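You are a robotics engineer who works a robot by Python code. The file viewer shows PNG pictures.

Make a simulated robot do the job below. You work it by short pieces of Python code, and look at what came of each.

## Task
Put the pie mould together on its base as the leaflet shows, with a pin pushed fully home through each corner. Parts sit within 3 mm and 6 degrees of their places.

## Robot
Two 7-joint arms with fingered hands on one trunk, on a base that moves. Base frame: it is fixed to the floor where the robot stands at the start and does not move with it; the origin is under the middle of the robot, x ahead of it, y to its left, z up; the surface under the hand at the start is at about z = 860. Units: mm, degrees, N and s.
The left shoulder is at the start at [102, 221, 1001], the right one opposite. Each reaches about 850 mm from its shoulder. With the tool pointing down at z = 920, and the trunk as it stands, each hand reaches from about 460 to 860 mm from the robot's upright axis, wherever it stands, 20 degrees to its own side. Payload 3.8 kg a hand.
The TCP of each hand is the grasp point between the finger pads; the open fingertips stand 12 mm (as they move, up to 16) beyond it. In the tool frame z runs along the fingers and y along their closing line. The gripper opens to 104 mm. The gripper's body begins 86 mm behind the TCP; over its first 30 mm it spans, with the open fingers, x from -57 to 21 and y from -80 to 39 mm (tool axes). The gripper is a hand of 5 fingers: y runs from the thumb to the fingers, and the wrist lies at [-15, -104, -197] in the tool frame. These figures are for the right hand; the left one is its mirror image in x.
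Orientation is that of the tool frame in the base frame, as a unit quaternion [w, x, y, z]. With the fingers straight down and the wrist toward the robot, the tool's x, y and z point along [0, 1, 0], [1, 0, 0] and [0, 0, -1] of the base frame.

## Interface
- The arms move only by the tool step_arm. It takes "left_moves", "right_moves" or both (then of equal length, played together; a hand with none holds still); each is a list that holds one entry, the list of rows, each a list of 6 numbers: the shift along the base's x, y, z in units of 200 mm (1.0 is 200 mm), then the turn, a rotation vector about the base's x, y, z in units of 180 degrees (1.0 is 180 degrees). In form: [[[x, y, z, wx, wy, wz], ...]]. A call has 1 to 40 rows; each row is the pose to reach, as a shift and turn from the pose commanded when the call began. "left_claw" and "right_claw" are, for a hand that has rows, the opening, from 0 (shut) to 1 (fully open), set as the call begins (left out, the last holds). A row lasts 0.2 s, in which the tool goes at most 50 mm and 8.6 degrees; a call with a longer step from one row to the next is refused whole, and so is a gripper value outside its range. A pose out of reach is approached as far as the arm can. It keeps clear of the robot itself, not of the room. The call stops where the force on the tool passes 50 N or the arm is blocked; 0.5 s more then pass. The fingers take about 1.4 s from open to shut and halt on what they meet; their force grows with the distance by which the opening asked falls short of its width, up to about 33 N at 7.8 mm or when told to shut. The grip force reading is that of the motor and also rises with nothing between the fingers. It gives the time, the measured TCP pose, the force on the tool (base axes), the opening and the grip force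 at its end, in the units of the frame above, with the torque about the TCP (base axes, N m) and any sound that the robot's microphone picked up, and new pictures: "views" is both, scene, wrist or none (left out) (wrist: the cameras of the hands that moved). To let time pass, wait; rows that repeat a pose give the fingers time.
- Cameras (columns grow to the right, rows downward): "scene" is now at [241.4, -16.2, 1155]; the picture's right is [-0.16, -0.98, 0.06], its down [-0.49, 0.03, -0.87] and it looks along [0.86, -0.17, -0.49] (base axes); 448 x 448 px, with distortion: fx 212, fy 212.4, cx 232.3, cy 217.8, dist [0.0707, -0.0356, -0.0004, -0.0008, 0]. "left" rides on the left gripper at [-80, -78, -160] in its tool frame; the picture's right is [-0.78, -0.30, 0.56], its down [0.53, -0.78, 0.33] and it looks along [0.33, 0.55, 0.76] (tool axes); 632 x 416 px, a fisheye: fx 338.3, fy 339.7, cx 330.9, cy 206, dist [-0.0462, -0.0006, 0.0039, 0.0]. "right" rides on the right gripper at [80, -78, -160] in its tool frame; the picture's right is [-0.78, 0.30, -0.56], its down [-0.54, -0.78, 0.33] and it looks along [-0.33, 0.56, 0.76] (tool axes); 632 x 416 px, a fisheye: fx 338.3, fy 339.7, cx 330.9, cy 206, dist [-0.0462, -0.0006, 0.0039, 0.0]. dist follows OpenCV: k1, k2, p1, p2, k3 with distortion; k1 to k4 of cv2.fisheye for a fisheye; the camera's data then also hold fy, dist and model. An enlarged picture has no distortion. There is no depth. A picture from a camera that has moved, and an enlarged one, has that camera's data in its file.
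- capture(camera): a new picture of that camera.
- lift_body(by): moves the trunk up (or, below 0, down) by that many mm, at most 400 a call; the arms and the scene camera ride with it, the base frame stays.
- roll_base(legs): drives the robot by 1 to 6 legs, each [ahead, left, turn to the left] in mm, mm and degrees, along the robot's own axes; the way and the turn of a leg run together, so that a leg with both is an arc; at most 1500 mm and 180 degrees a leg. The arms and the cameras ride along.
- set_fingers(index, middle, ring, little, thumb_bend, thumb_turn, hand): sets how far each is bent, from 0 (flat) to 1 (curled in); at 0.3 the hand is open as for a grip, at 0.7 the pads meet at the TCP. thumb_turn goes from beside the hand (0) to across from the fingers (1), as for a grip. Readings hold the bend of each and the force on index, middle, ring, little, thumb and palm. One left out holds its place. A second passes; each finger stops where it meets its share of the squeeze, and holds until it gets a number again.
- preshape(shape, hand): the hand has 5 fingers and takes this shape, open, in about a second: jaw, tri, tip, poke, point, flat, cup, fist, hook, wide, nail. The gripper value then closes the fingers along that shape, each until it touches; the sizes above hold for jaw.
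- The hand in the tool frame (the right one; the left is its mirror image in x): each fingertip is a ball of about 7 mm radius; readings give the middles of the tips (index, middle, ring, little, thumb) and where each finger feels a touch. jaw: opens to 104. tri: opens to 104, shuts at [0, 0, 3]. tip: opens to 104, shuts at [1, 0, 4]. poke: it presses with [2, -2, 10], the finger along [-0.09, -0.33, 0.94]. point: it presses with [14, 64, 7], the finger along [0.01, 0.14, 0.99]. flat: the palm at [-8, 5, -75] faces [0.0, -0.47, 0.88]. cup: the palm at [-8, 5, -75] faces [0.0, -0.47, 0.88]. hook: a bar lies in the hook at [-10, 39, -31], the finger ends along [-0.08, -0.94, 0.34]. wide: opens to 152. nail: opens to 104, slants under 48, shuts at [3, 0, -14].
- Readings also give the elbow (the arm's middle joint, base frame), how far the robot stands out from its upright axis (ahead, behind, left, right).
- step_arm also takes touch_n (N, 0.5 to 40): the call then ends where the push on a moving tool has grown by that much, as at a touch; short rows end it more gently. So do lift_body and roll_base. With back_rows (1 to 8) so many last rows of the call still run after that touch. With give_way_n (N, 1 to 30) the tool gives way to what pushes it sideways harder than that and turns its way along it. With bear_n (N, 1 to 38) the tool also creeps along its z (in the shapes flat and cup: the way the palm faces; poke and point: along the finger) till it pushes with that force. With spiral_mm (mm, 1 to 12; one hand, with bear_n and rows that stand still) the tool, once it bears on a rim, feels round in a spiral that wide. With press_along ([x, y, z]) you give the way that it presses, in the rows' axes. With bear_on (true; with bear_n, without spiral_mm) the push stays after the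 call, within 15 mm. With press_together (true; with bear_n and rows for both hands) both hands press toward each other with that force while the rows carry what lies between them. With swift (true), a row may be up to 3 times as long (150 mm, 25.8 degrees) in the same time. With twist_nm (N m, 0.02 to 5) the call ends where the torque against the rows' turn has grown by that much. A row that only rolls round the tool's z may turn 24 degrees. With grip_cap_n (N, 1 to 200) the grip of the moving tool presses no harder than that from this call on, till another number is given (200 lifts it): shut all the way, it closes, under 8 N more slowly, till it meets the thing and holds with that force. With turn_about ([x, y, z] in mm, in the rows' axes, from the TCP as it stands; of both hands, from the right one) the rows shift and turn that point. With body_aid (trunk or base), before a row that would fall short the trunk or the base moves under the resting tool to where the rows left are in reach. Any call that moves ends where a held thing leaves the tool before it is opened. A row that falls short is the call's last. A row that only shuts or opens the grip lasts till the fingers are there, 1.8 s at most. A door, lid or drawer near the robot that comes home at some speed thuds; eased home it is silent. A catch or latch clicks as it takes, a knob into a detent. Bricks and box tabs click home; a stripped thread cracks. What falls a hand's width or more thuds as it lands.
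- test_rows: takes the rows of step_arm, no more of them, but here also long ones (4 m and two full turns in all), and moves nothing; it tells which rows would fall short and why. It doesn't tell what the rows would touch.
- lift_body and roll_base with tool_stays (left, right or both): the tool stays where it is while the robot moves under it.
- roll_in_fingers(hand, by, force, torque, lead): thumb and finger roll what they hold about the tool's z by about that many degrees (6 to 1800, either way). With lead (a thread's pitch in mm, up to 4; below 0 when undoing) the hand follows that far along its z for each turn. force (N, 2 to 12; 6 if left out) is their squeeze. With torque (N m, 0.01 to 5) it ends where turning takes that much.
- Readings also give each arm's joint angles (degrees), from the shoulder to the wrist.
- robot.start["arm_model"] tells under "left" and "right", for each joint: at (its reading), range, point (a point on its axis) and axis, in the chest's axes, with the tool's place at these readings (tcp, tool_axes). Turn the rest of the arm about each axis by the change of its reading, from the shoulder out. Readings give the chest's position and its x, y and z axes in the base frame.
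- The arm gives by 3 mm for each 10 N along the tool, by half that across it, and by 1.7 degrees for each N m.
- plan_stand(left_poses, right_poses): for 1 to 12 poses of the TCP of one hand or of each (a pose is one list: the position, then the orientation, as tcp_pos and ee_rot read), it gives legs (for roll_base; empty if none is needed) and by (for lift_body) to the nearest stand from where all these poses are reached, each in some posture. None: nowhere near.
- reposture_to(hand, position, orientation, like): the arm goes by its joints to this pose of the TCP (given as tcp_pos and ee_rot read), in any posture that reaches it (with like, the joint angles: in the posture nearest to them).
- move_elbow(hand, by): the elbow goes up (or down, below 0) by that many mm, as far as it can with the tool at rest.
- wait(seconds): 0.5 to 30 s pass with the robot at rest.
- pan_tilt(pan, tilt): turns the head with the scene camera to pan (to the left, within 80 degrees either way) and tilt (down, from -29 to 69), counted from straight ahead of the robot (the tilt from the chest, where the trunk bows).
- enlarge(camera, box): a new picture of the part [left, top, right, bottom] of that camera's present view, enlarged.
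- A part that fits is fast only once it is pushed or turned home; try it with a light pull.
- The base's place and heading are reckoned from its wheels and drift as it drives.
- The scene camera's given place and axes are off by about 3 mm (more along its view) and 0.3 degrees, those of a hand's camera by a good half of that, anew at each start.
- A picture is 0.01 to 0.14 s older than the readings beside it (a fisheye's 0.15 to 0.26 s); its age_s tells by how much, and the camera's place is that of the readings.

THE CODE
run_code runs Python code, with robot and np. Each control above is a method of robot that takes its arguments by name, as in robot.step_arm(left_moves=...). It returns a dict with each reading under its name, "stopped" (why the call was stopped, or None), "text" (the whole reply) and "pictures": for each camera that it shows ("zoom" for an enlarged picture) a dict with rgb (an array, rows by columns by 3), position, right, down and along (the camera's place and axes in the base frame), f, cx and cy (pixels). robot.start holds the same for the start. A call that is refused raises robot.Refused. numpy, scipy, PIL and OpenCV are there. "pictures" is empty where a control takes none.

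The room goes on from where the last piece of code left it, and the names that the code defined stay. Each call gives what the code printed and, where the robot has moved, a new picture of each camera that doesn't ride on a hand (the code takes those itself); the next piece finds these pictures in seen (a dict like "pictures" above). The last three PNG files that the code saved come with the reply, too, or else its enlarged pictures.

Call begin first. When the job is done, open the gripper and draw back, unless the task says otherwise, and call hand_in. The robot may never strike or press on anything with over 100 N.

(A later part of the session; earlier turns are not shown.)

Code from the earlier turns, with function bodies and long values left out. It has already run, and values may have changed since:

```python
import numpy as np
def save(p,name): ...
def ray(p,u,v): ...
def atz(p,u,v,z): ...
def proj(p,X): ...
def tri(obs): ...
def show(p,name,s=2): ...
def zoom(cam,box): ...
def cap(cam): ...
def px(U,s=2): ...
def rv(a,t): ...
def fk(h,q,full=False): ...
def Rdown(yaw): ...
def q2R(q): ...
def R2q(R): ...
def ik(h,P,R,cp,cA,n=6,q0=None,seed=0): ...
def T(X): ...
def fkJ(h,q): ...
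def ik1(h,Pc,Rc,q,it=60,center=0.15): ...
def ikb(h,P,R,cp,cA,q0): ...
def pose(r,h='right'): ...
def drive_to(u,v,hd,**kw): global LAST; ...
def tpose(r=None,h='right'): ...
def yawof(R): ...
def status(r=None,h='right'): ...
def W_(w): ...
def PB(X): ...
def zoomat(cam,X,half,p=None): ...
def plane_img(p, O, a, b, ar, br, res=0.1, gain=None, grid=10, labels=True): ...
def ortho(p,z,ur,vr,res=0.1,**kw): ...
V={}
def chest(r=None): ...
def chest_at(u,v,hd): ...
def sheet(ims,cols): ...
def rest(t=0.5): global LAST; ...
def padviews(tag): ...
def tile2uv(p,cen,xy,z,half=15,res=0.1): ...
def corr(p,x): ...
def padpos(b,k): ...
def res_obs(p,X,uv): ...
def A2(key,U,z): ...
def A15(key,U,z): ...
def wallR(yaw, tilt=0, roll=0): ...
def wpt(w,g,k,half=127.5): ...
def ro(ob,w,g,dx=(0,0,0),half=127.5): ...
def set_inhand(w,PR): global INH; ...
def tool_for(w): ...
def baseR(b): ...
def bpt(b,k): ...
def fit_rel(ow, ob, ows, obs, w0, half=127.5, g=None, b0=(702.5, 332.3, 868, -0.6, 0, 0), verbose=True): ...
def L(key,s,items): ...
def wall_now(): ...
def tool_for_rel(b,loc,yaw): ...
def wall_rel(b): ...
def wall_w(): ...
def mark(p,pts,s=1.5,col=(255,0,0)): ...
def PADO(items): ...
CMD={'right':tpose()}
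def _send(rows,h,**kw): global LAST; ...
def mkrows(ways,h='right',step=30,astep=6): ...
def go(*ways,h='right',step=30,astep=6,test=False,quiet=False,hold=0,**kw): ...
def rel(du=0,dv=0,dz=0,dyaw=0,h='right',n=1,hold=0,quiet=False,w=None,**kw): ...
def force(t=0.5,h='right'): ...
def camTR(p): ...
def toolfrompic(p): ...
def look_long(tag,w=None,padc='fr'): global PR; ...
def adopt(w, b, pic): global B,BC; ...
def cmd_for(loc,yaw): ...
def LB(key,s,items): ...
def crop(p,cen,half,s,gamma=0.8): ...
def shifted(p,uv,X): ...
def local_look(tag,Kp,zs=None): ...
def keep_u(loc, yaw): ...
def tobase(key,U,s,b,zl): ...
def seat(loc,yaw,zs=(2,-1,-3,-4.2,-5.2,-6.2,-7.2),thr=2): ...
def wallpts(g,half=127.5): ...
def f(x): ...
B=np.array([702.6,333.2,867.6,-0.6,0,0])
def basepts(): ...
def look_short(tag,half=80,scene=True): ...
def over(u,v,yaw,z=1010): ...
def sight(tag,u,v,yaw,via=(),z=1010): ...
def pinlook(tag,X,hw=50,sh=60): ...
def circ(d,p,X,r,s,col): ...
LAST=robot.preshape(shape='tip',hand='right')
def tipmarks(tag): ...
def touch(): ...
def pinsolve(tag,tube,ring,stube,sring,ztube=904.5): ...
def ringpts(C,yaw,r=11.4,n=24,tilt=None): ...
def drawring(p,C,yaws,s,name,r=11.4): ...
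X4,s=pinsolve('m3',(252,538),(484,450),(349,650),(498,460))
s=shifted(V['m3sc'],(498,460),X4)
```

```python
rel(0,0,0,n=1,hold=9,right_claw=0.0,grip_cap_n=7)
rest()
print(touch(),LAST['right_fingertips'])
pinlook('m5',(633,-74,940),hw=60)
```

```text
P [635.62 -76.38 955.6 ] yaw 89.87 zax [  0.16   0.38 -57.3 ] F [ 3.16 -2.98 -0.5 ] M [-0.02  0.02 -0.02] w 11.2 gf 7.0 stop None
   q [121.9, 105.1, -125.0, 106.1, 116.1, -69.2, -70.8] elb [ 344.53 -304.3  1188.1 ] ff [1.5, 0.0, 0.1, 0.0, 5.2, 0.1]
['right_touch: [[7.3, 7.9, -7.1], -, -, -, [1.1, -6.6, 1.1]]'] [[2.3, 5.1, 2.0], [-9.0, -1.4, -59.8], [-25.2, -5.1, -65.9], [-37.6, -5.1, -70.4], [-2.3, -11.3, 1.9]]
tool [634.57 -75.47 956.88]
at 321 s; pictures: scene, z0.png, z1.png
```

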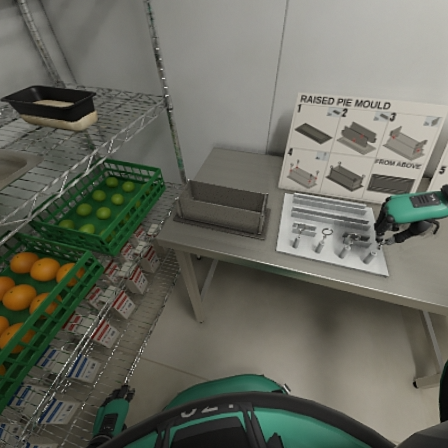

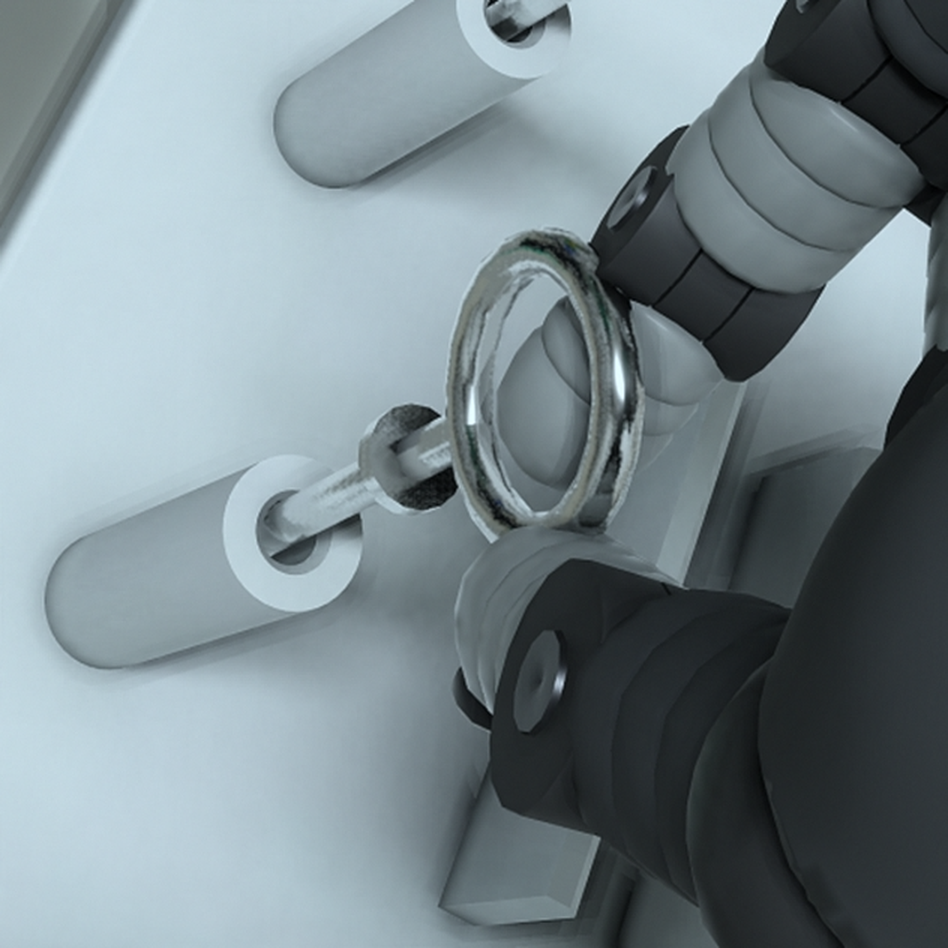

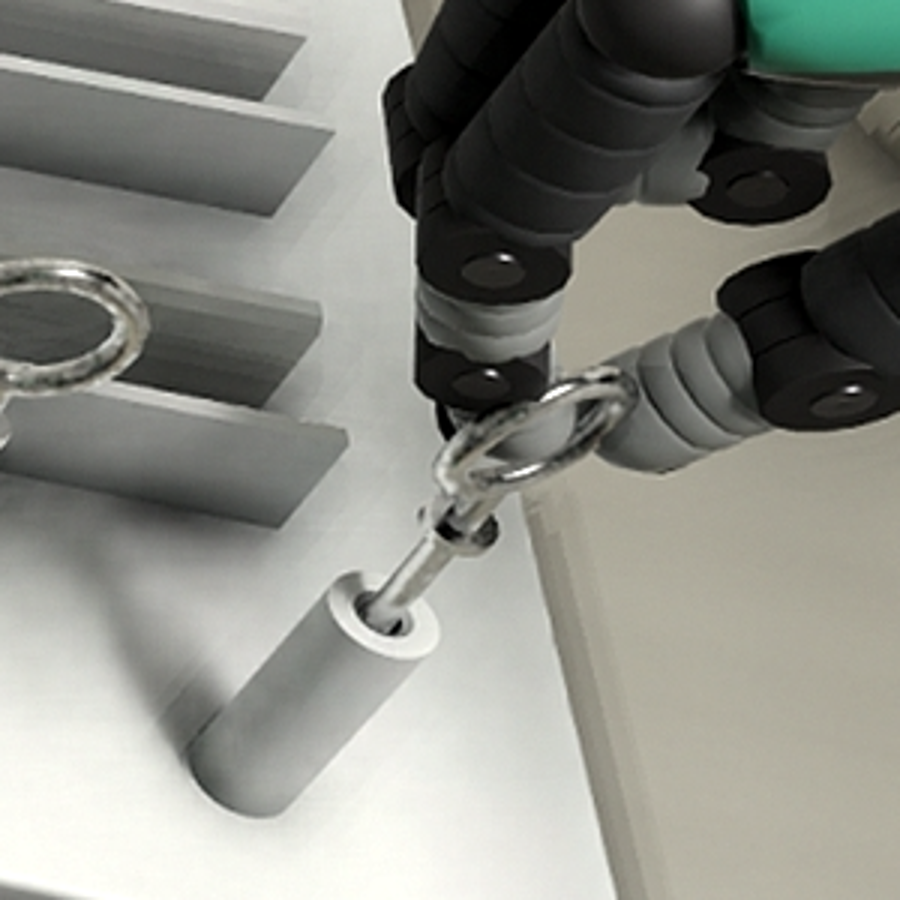

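```python
rel(0,0,0,n=1,hold=5,right_claw=0.36)
rest()
rel(0,0,45,n=3,hold=1)
rest()
pinlook('m6',(633,-74,940),hw=55)
```

```text
P [634.73 -74.58 956.7 ] yaw 89.99 zax [  0.05   0.36 -57.3 ] F [ 0.04 -0.95 -0.2 ] M [-0.02  0.02 -0.04] w 36.1 gf 0.1 stop None
   q [121.9, 104.9, -125.0, 105.9, 116.3, -69.2, -70.8] elb [ 348.31 -303.83 1188.9 ] ff [0.0, 0.1, 0.1, 0.0, 0.0, 0.0]
P [632.49 -74.04 999.9 ] yaw 89.99 zax [  0.16   0.38 -57.3 ] F [-0.61  0.2   0.4 ] M [-0.03 -0.01 -0.01] w 36.1 gf 0.0 stop None
   q [122.5, 105.8, -118.1, 107.9, 116.5, -75.2, -66.1] elb [ 343.1  -309.01 1190.4 ] ff [0.1, 0.0, 0.0, 0.0, 0.1, 0.0]
tool [632.39 -72.58 999.78]
at 326 s; pictures: scene, z0.png, z1.png
```

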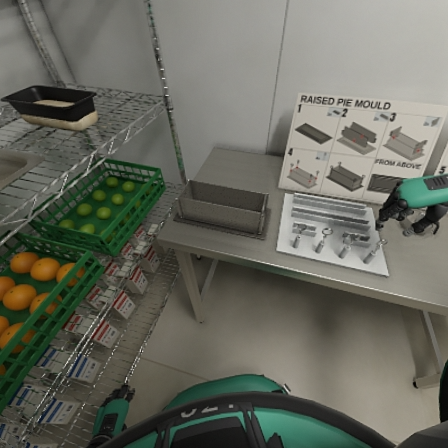

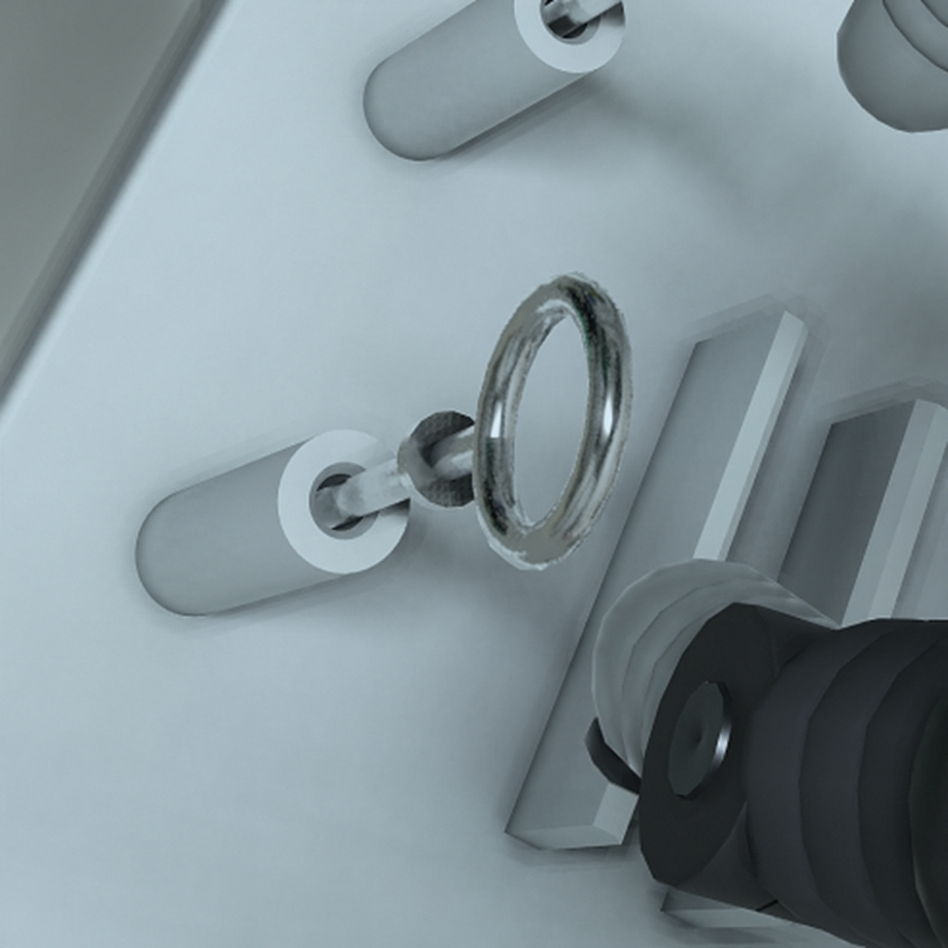

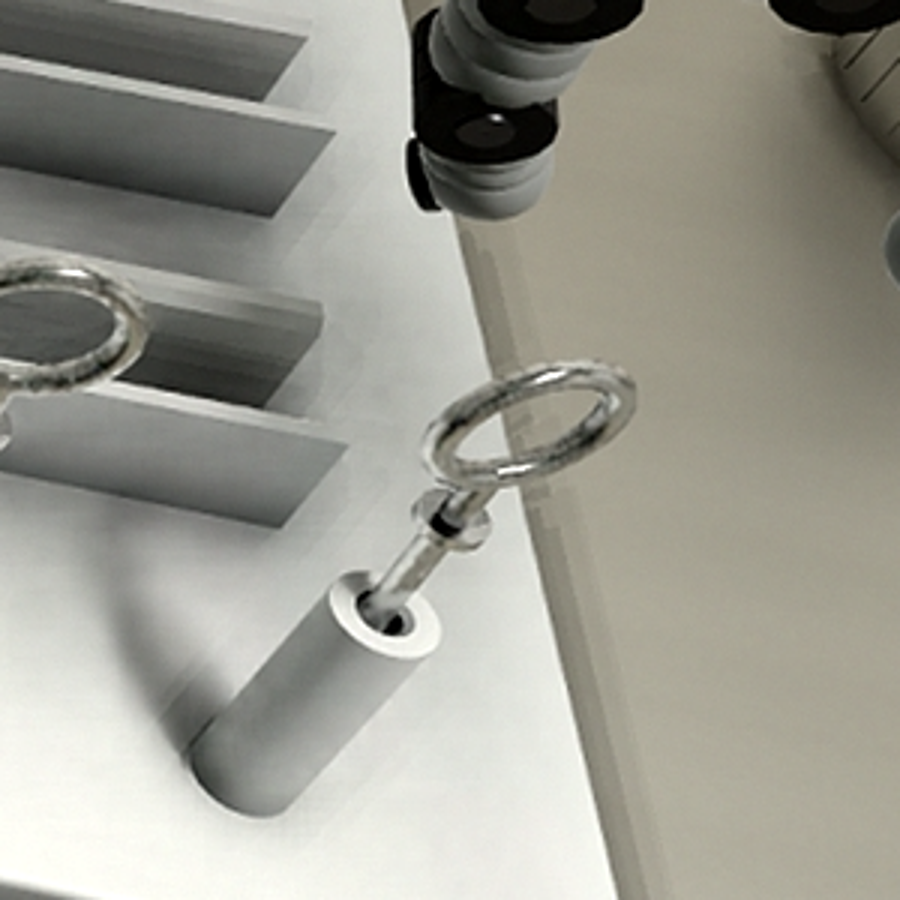

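```python
X4,s=pinsolve('m6',(343,501),(553,421),(384,614),(531,424))
drawring(V['m6a'],A15('m6a',(553,421),947.2),[112,122,102],1.5,'z0.png')
print(CMD['right'][0])
for yaw in (22,0):
    print(yaw,go((633,-74,1010,yaw),(633,-74,955,yaw),(633,-74,1070,yaw),test=True))
for c in [(656.5,206.5),(748.5,205.5),(656.6,459.7),(748.5,458.7)]:
    print(c,go((633,-74,1070,0),(*c,1070,0),(*c,965,0),test=True,step=48,astep=8))
```

```text
tube [632.15 -75.69 904.5 ] ring tri [633.22 -73.85 947.33] [0.38, 0.38] ring@947.2 [633.63 -73.58 947.2 ] scene@947.2 [632.88 -73.97 947.2 ]
[ 633.3  -74.5 1000. ]
every row is in reach
22 True
every row is in reach
0 True
every row is in reach
(656.5, 206.5) True
every row is in reach
(748.5, 205.5) True
every row is in reach
(656.6, 459.7) True
every row is in reach
(748.5, 458.7) True
at 326 s; pictures: scene, z0.png
```

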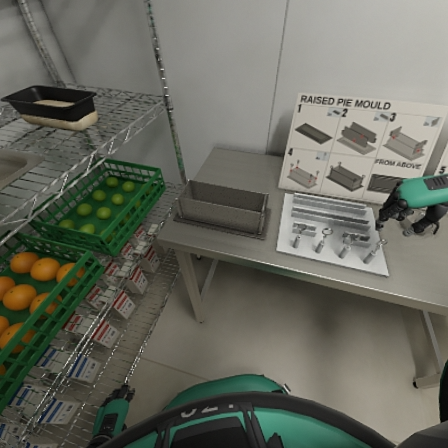

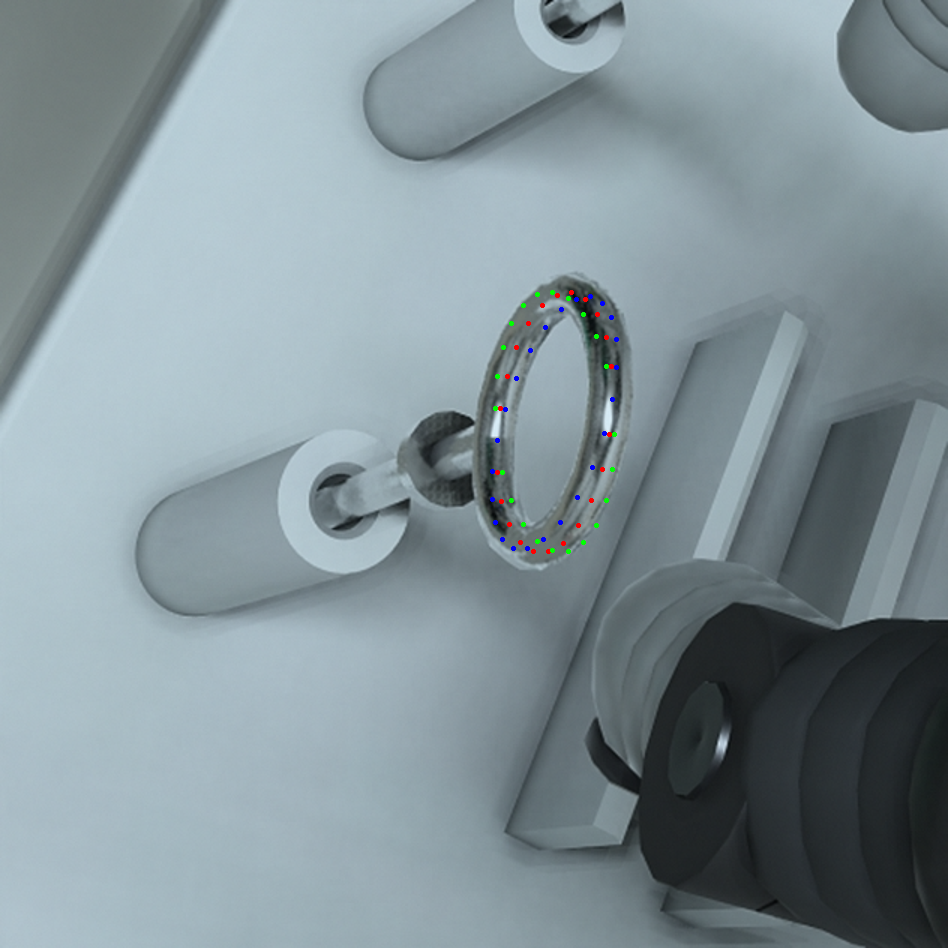

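```python
go((633.9,-73.2,1000,23),right_claw=0.22,quiet=True)
go((633.9,-73.2,975,23),step=12,hold=1)
rest()
pinlook('m7',(633,-74,945),hw=55)
print(LAST['right_fingertips'])
```

```text
P [632.68 -73.11 974.9 ] yaw 23.31 zax [ -0.02   0.26 -57.3 ] F [-0.08  0.5   0.1 ] M [ 0.01 -0.02  0.01] w 23.5 gf 0.1 stop None
   q [114.8, 120.2, -116.4, 133.4, 65.5, -55.9, 19.6] elb [ 273.07 -313.25 1168.6 ] ff [0.0, 0.0, 0.1, 0.1, 0.0, 0.0]
tool [633.17 -73.89 976.55]
[[-0.4, 17.4, 3.8], [-9.1, -4.1, -46.8], [-24.9, -7.0, -54.6], [-36.1, -7.7, -62.2], [0.4, -20.3, 2.6]]
at 330 s; pictures: scene, z0.png, z1.png
```

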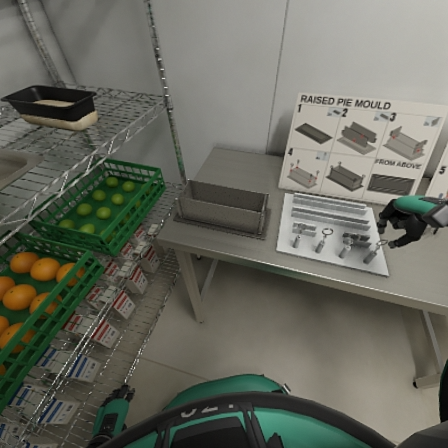

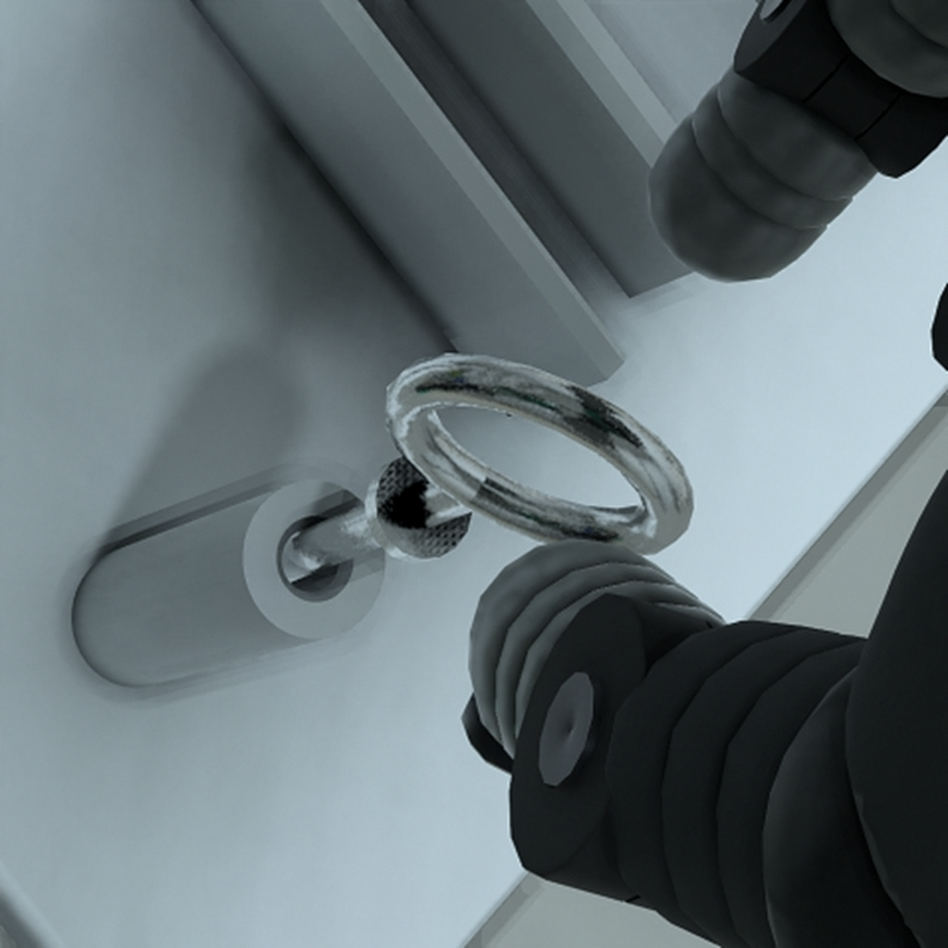

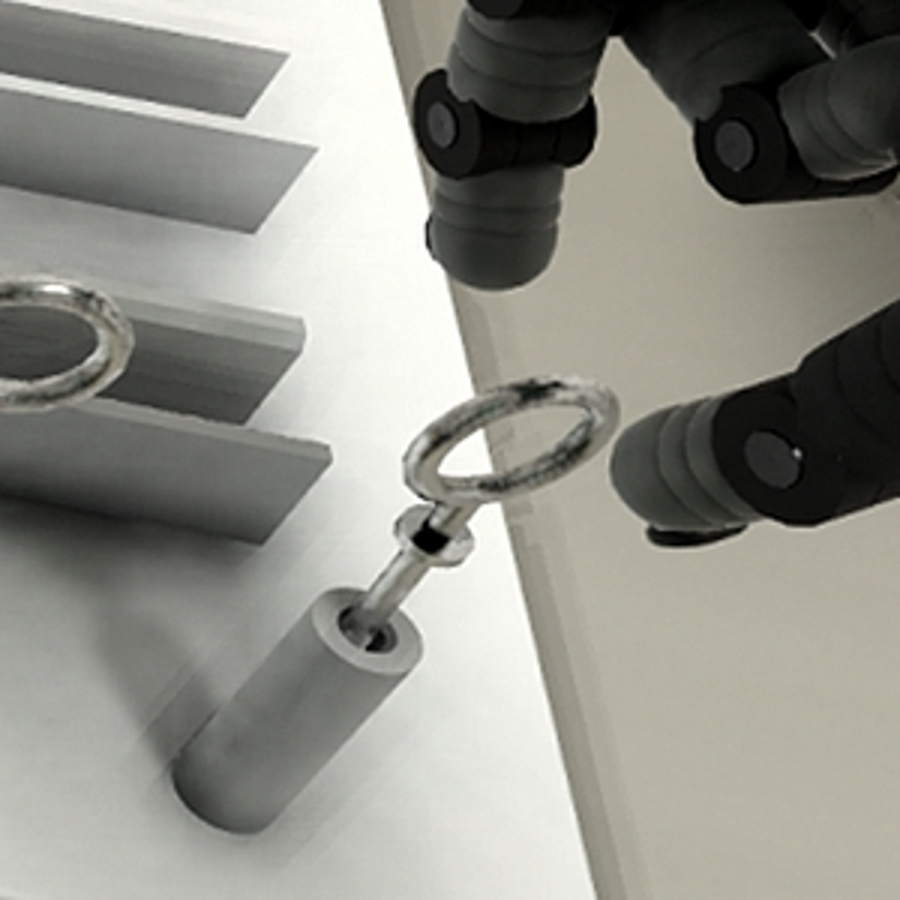

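```python
def fingersolve(tag,tube,ring,idx,th,stube,sring,sidx,sth):
    X4,s=pinsolve(tag,tube,ring,stube,sring)
    s=shifted(V[tag+'sc'],sring,X4);Pt,Rtl=toolfrompic(V[tag]);out=[]
    for nm,a,b in [('index',idx,sidx),('thumb',th,sth)]:
        X,e=tri([(V[tag+'a'],*px(a,1.5)),(s,*b)]);print(nm,T(X),e,'rel ring',T(X)-X4,'tool',Rtl.T@(T(X)-Pt));out.append(T(X))
    print('mid rel ring',(out[0]+out[1])/2-X4,'model',Pt+Rtl@PIN2-X4)
PIN2=np.array([-1.4,-0.5,8.5])
fingersolve('m7',(314,559),(540,454),(735,198),(572,640),(367,632),(512,440),(495,232),(672,468))
```

```text
tube [632.61 -78.87 904.5 ] ring tri [634.22 -77.2  946.8 ] [0.14, 0.14] ring@947.2 [634.11 -77.02 947.2 ] scene@947.2 [633.71 -76.99 947.2 ]
index [651.32 -69.14 966.41] [0.27, 0.27] rel ring [17.11  8.06 19.62] tool [-2.79 18.52 10.21]
thumb [617.25 -83.63 965.27] [0.42, 0.42] rel ring [-16.97  -6.43  18.48] tool [ -2.74 -18.51  11.19]
mid rel ring [ 0.07  0.81 19.05] model [-0.93  1.86 21.25]
at 330 s; pictures: none, as the robot has not moved
```

```python
rel(0.3,-1.2,-20,n=3,hold=1,touch_n=3)
rel(0,0,0,n=1,hold=7,right_claw=0.0,grip_cap_n=5)
rest()
print(touch(),LAST['right_fingertips'])
pinlook('m8',(633,-76,940),hw=55)
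```

```text
P [632.67 -74.5  955.1 ] yaw 23.31 zax [  0.09   0.21 -57.3 ] F [ 0.05 -0.41 -0.2 ] M [0.02 0.01 0.03] w 23.5 gf 0.1 stop None
   q [113.4, 119.7, -119.1, 132.4, 62.9, -52.4, 20.5] elb [ 270.11 -315.02 1170.  ] ff [0.1, 0.1, 0.1, 0.0, 0.1, 0.0]
P [632.5  -74.35 955.2 ] yaw 23.31 zax [  0.09   0.21 -57.3 ] F [-0.57  1.5  -0.7 ] M [0. 0. 0.] w 0.0 gf 5.4 stop None
   q [113.4, 119.7, -119.1, 132.4, 62.9, -52.4, 20.5] elb [ 270.11 -315.02 1170.  ] ff [0.0, 0.0, 0.0, 0.0, 0.0, 0.1]
[] [[1.9, 2.1, 3.6], [-8.5, -3.2, -57.0], [-24.8, -4.5, -64.1], [-35.4, -5.6, -69.1], [-0.5, -7.5, 3.2]]
tool [633.55 -72.61 955.63]
at 335 s; pictures: scene, z0.png, z1.png
```

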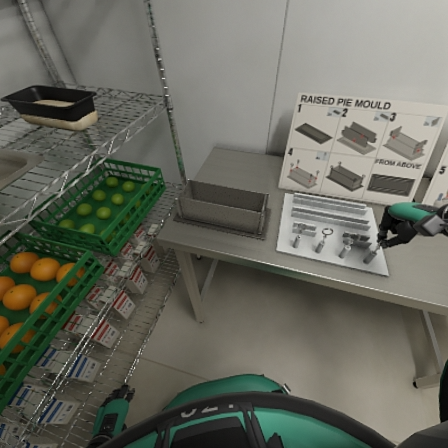

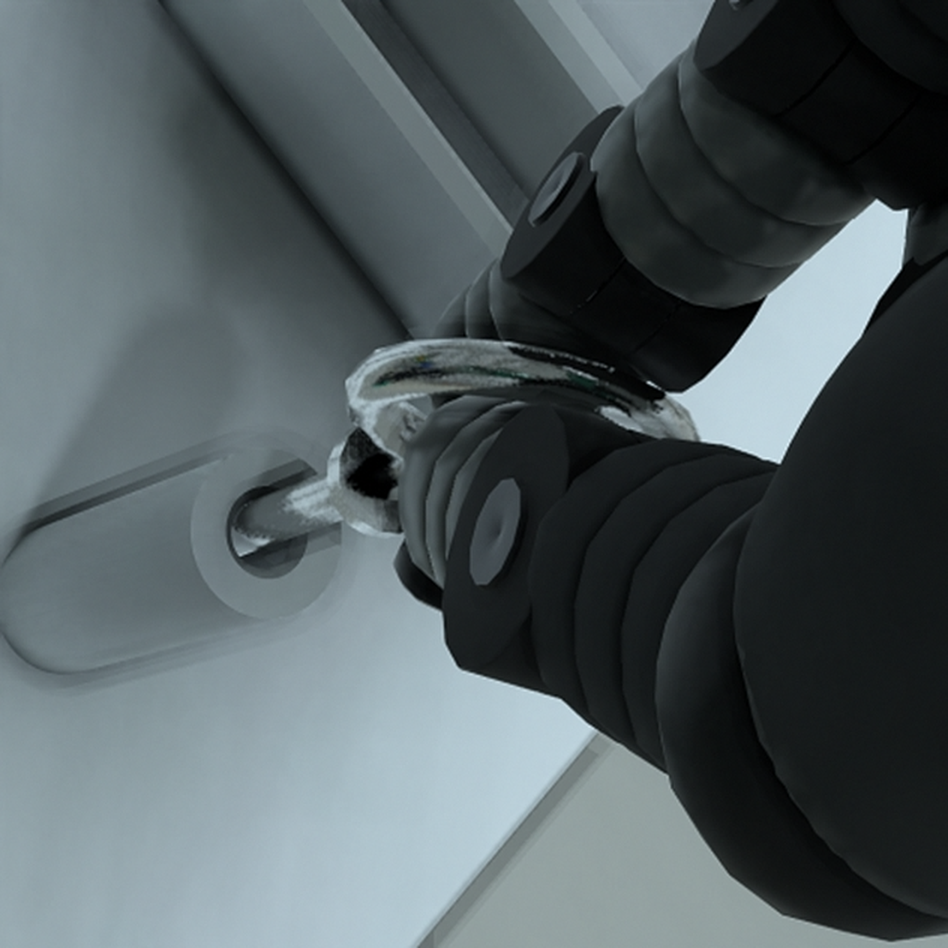

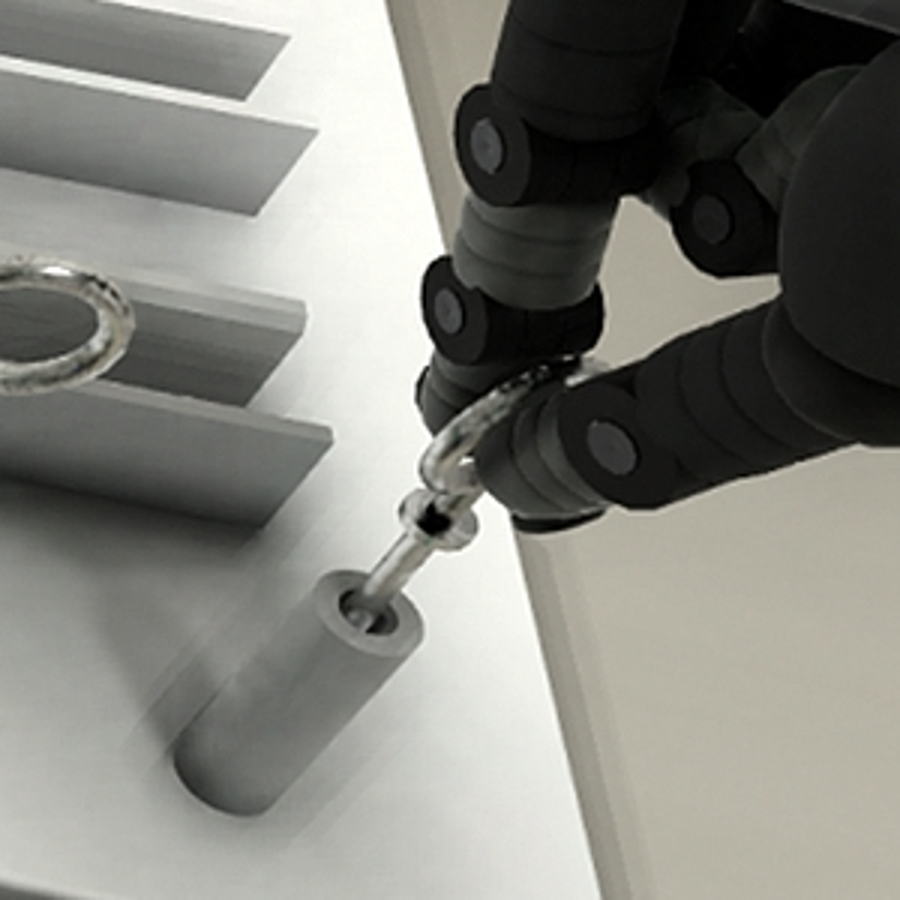

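```python
rel(0,0,25,n=5,hold=1)
force()
print(touch(),LAST['right_fingertips'])
pinlook('m9',(633,-76,945),hw=60)
```

```text
P [632.13 -73.64 980.1 ] yaw 23.31 zax [  0.09   0.21 -57.3 ] F [-0.73 -0.06  0.4 ] M [-0.03  0.01  0.  ] w 0.0 gf 5.2 stop None
   q [115.6, 120.4, -116.4, 133.3, 65.9, -56.7, 19.1] elb [ 270.96 -314.16 1169.9 ] ff [0.0, 0.0, 0.0, 0.0, 0.0, 0.0]
   mean F [-0.22  0.09 -0.12] M [-0.03  0.01  0.01] z 980.2 []
[] [[1.9, 2.1, 3.6], [-8.5, -3.2, -57.0], [-24.8, -4.5, -64.1], [-35.4, -5.6, -69.1], [-0.5, -7.5, 3.2]]
tool [633.39 -74.61 979.76]
at 337 s; pictures: scene, z0.png, z1.png
```

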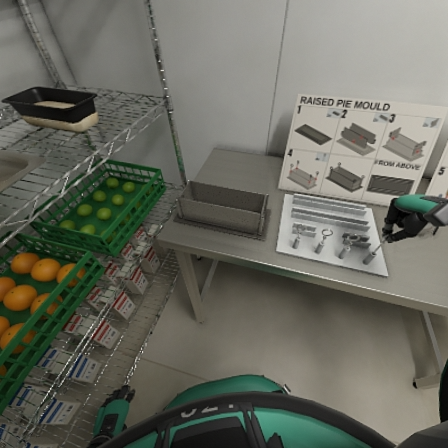

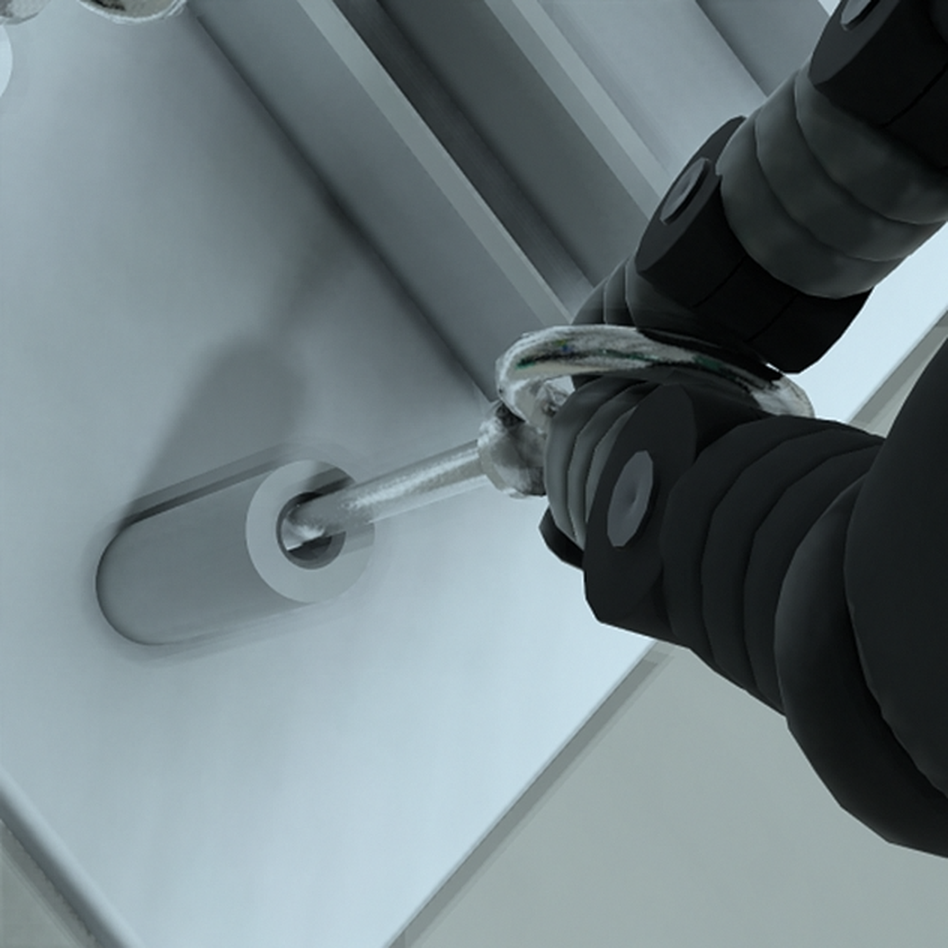

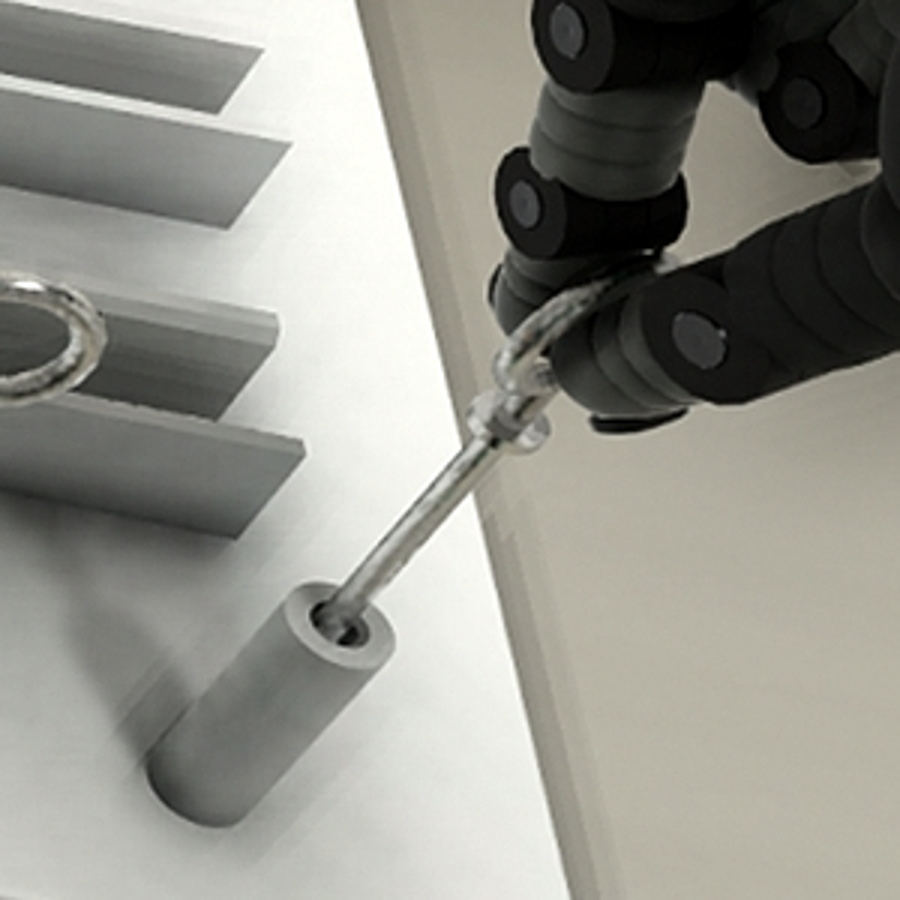

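```python
rel(0,0,28,n=7,hold=1)
force(1.0)
pinlook('m10',(633,-76,950),hw=70)
V['m10s']=zoomat('scene',(633,-76,960),37);show(V['m10s'],'z1.png',2)
```

```text
P [ 635.03  -74.25 1008.7 ] yaw 23.31 zax [  0.09   0.21 -57.3 ] F [-0.12 -0.26 -0.2 ] M [-0.   -0.02  0.  ] w 0.0 gf 4.8 stop None
   q [116.1, 119.9, -111.3, 133.8, 70.0, -60.8, 18.5] elb [ 270.77 -316.48 1175.1 ] ff [0.0, 0.0, 0.0, 0.0, 0.0, 0.0]
   mean F [ 0.35 -0.04  0.05] M [-0.01 -0.01  0.02] z 1008.8 []
tool [ 634.49  -73.57 1008.62]
at 340 s; pictures: scene, z0.png, z1.png
```

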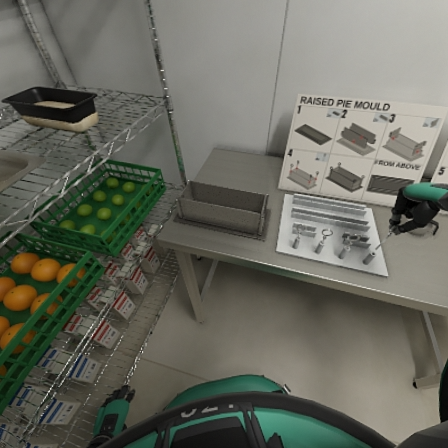

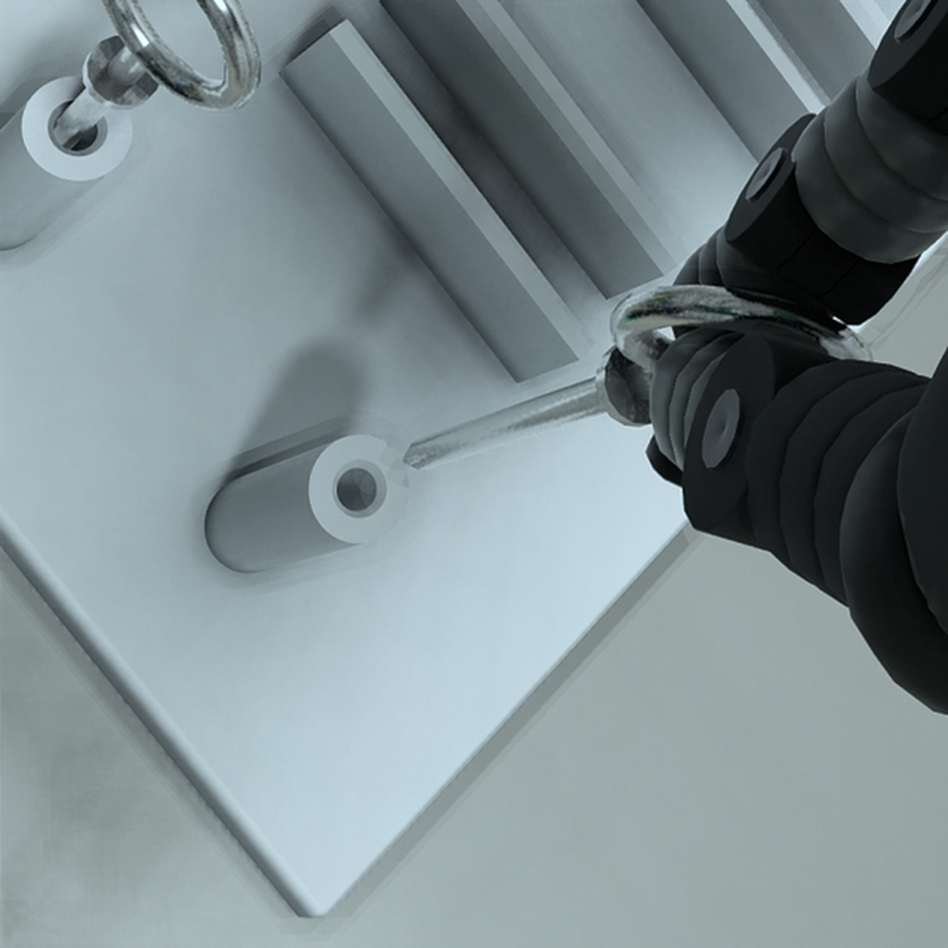

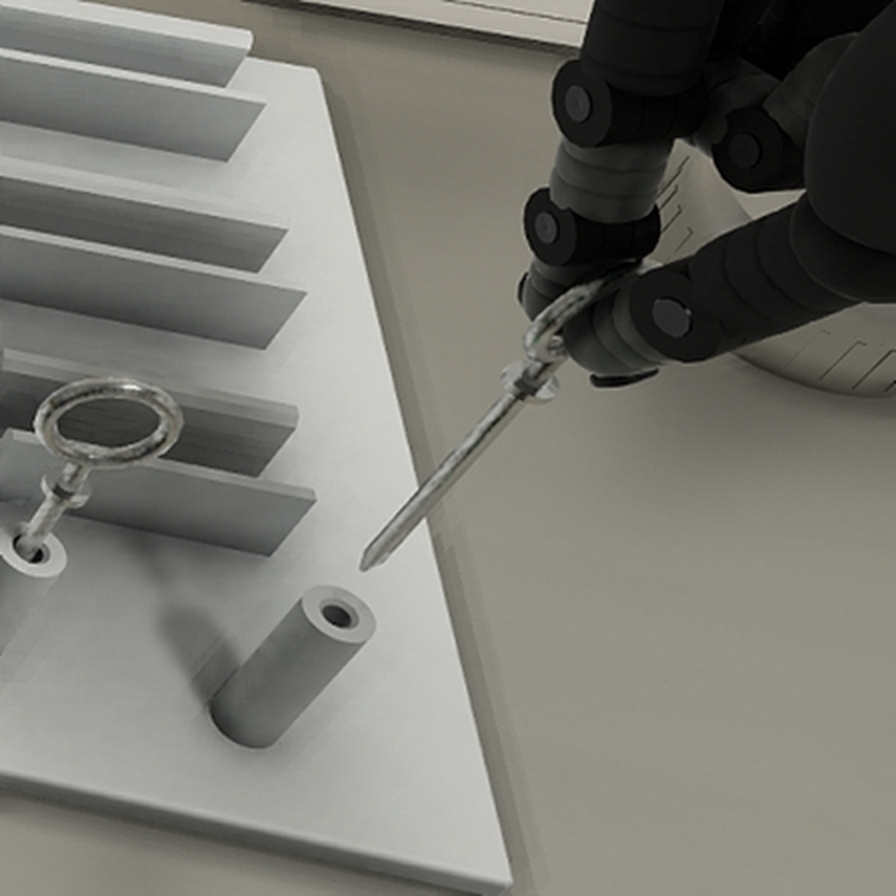

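```python
Xt=A15('m10a',(358,488),904.5);s=shifted(V['m10s'],px((338,614)),Xt);Pt,Rtl=toolfrompic(V['m10'])
for nm,a,b in [('tip',(405,460),(363,569)),('collar',(634,385),(531,382))]:
    X,e=tri([(V['m10a'],*px(a,1.5)),(s,*px(b))]);print(nm,T(X),e,'rel tube',T(X)-Xt,'tool',Rtl.T@(T(X)-Pt))
print(CMD['right'][0])
```

```text
tip [633.5  -75.67 917.24] [0.06, 0.06] rel tube [ 2.37  0.62 12.74] tool [-2.04 -2.03 91.36]
collar [632.99 -75.95 979.49] [0.12, 0.12] rel tube [ 1.86  0.34 74.99] tool [-1.76 -2.41 29.11]
[ 634.2  -74.4 1008. ]
at 340 s; pictures: none, as the robot has not moved
```

```python
TIP=np.array([-2.0,-2.0,91.4])
def tipat(u,v,z,yaw):
    c=Rdown(yaw)@TIP;return (u-c[0],v-c[1],z-c[2],yaw)
w=tipat(748.5,458.7,985,-12);print(w)
if go((634.2,-74.4,1076,23),w,tipat(748.5,458.7,870,-12),test=True,step=40):
    go((634.2,-74.4,1076,23),step=14,quiet=True)
    go(w,step=18,hold=2)
    rest(1.5)
    p=cap('right');show(p,'z2.png',1.5)
    pinlook('n1',(748.5,458.7,960),hw=55)
```

```text
(np.float64(750.8721185831031), np.float64(460.24047181983207), np.float64(1076.4), -12)
right hand would fall short: row 19 (row 19: joint 2 at its end (1 is at the shoulder); short by 10.0 mm and 0.0 degrees; the last pose is in reach with the trunk moved by -50.0 mm; with body_aid the robot looks for a place from which the rows are in reach)
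at 340 s; pictures: scene
```

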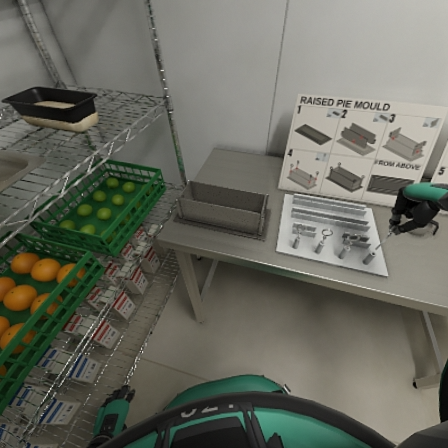

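```python
for c in [(748.5,458.7),(656.6,459.7)]:
  for yaw in (-14,-7,0,10):
    for zt in (874,):
        print(c,yaw,zt,end=' ');go((634.2,-74.4,1076,23),tipat(*c,985,yaw),tipat(*c,zt,yaw),test=True,step=30)
print(B)
```

```text
(748.5, 458.7) -14 874 right hand would fall short: row 22, 24, 25, 26 (row 22: joint 2 at its end (1 is at the shoulder); short by 6.0 mm and 0.0 degrees; the last pose is in reach with the trunk moved by -50.0 mm; with body_aid the robot looks for a place from which the rows are in reach)
(748.5, 458.7) -7 874 every row is in reach
(748.5, 458.7) 0 874 every row is in reach
(748.5, 458.7) 10 874 every row is in reach
(656.6, 459.7) -14 874 every row is in reach
(656.6, 459.7) -7 874 every row is in reach
(656.6, 459.7) 0 874 every row is in reach
(656.6, 459.7) 10 874 every row is in reach
[704.1  331.67 867.07  -0.8   -0.19   0.04]
at 340 s; pictures: scene
```

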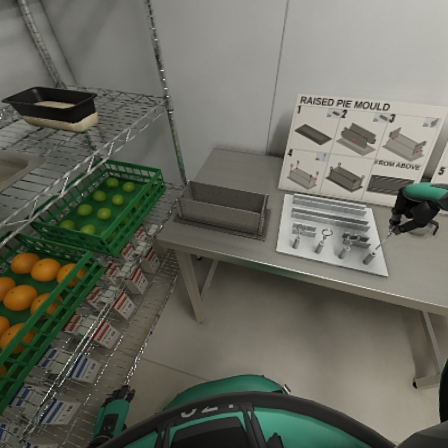

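```python
w=tipat(748.5,458.7,985,-4)
go((634.2,-74.4,1076,23),step=14,quiet=True)
go(w,step=18,hold=2)
rest(1.5)
pinlook('n1',(748.5,458.7,960),hw=55)
show(V['n1'],'z2.png',1.5)
```

```text
P [ 749.68  461.88 1076.9 ] yaw -3.78 zax [  0.28  -0.2  -57.3 ] F [ 0.23  0.52 -0.5 ] M [ 0.01 -0.02  0.  ] w 0.0 gf 5.0 stop None
   q [102.5, -11.8, -100.6, 30.5, 69.7, -78.7, 72.7] elb [ 480.43  170.27 1262.1 ] ff [0.1, 0.1, 0.0, 0.1, 0.0, 0.0]
tool [ 751.27  462.49 1079.35]
at 350 s; pictures: scene, z0.png, z1.png, z2.png
```

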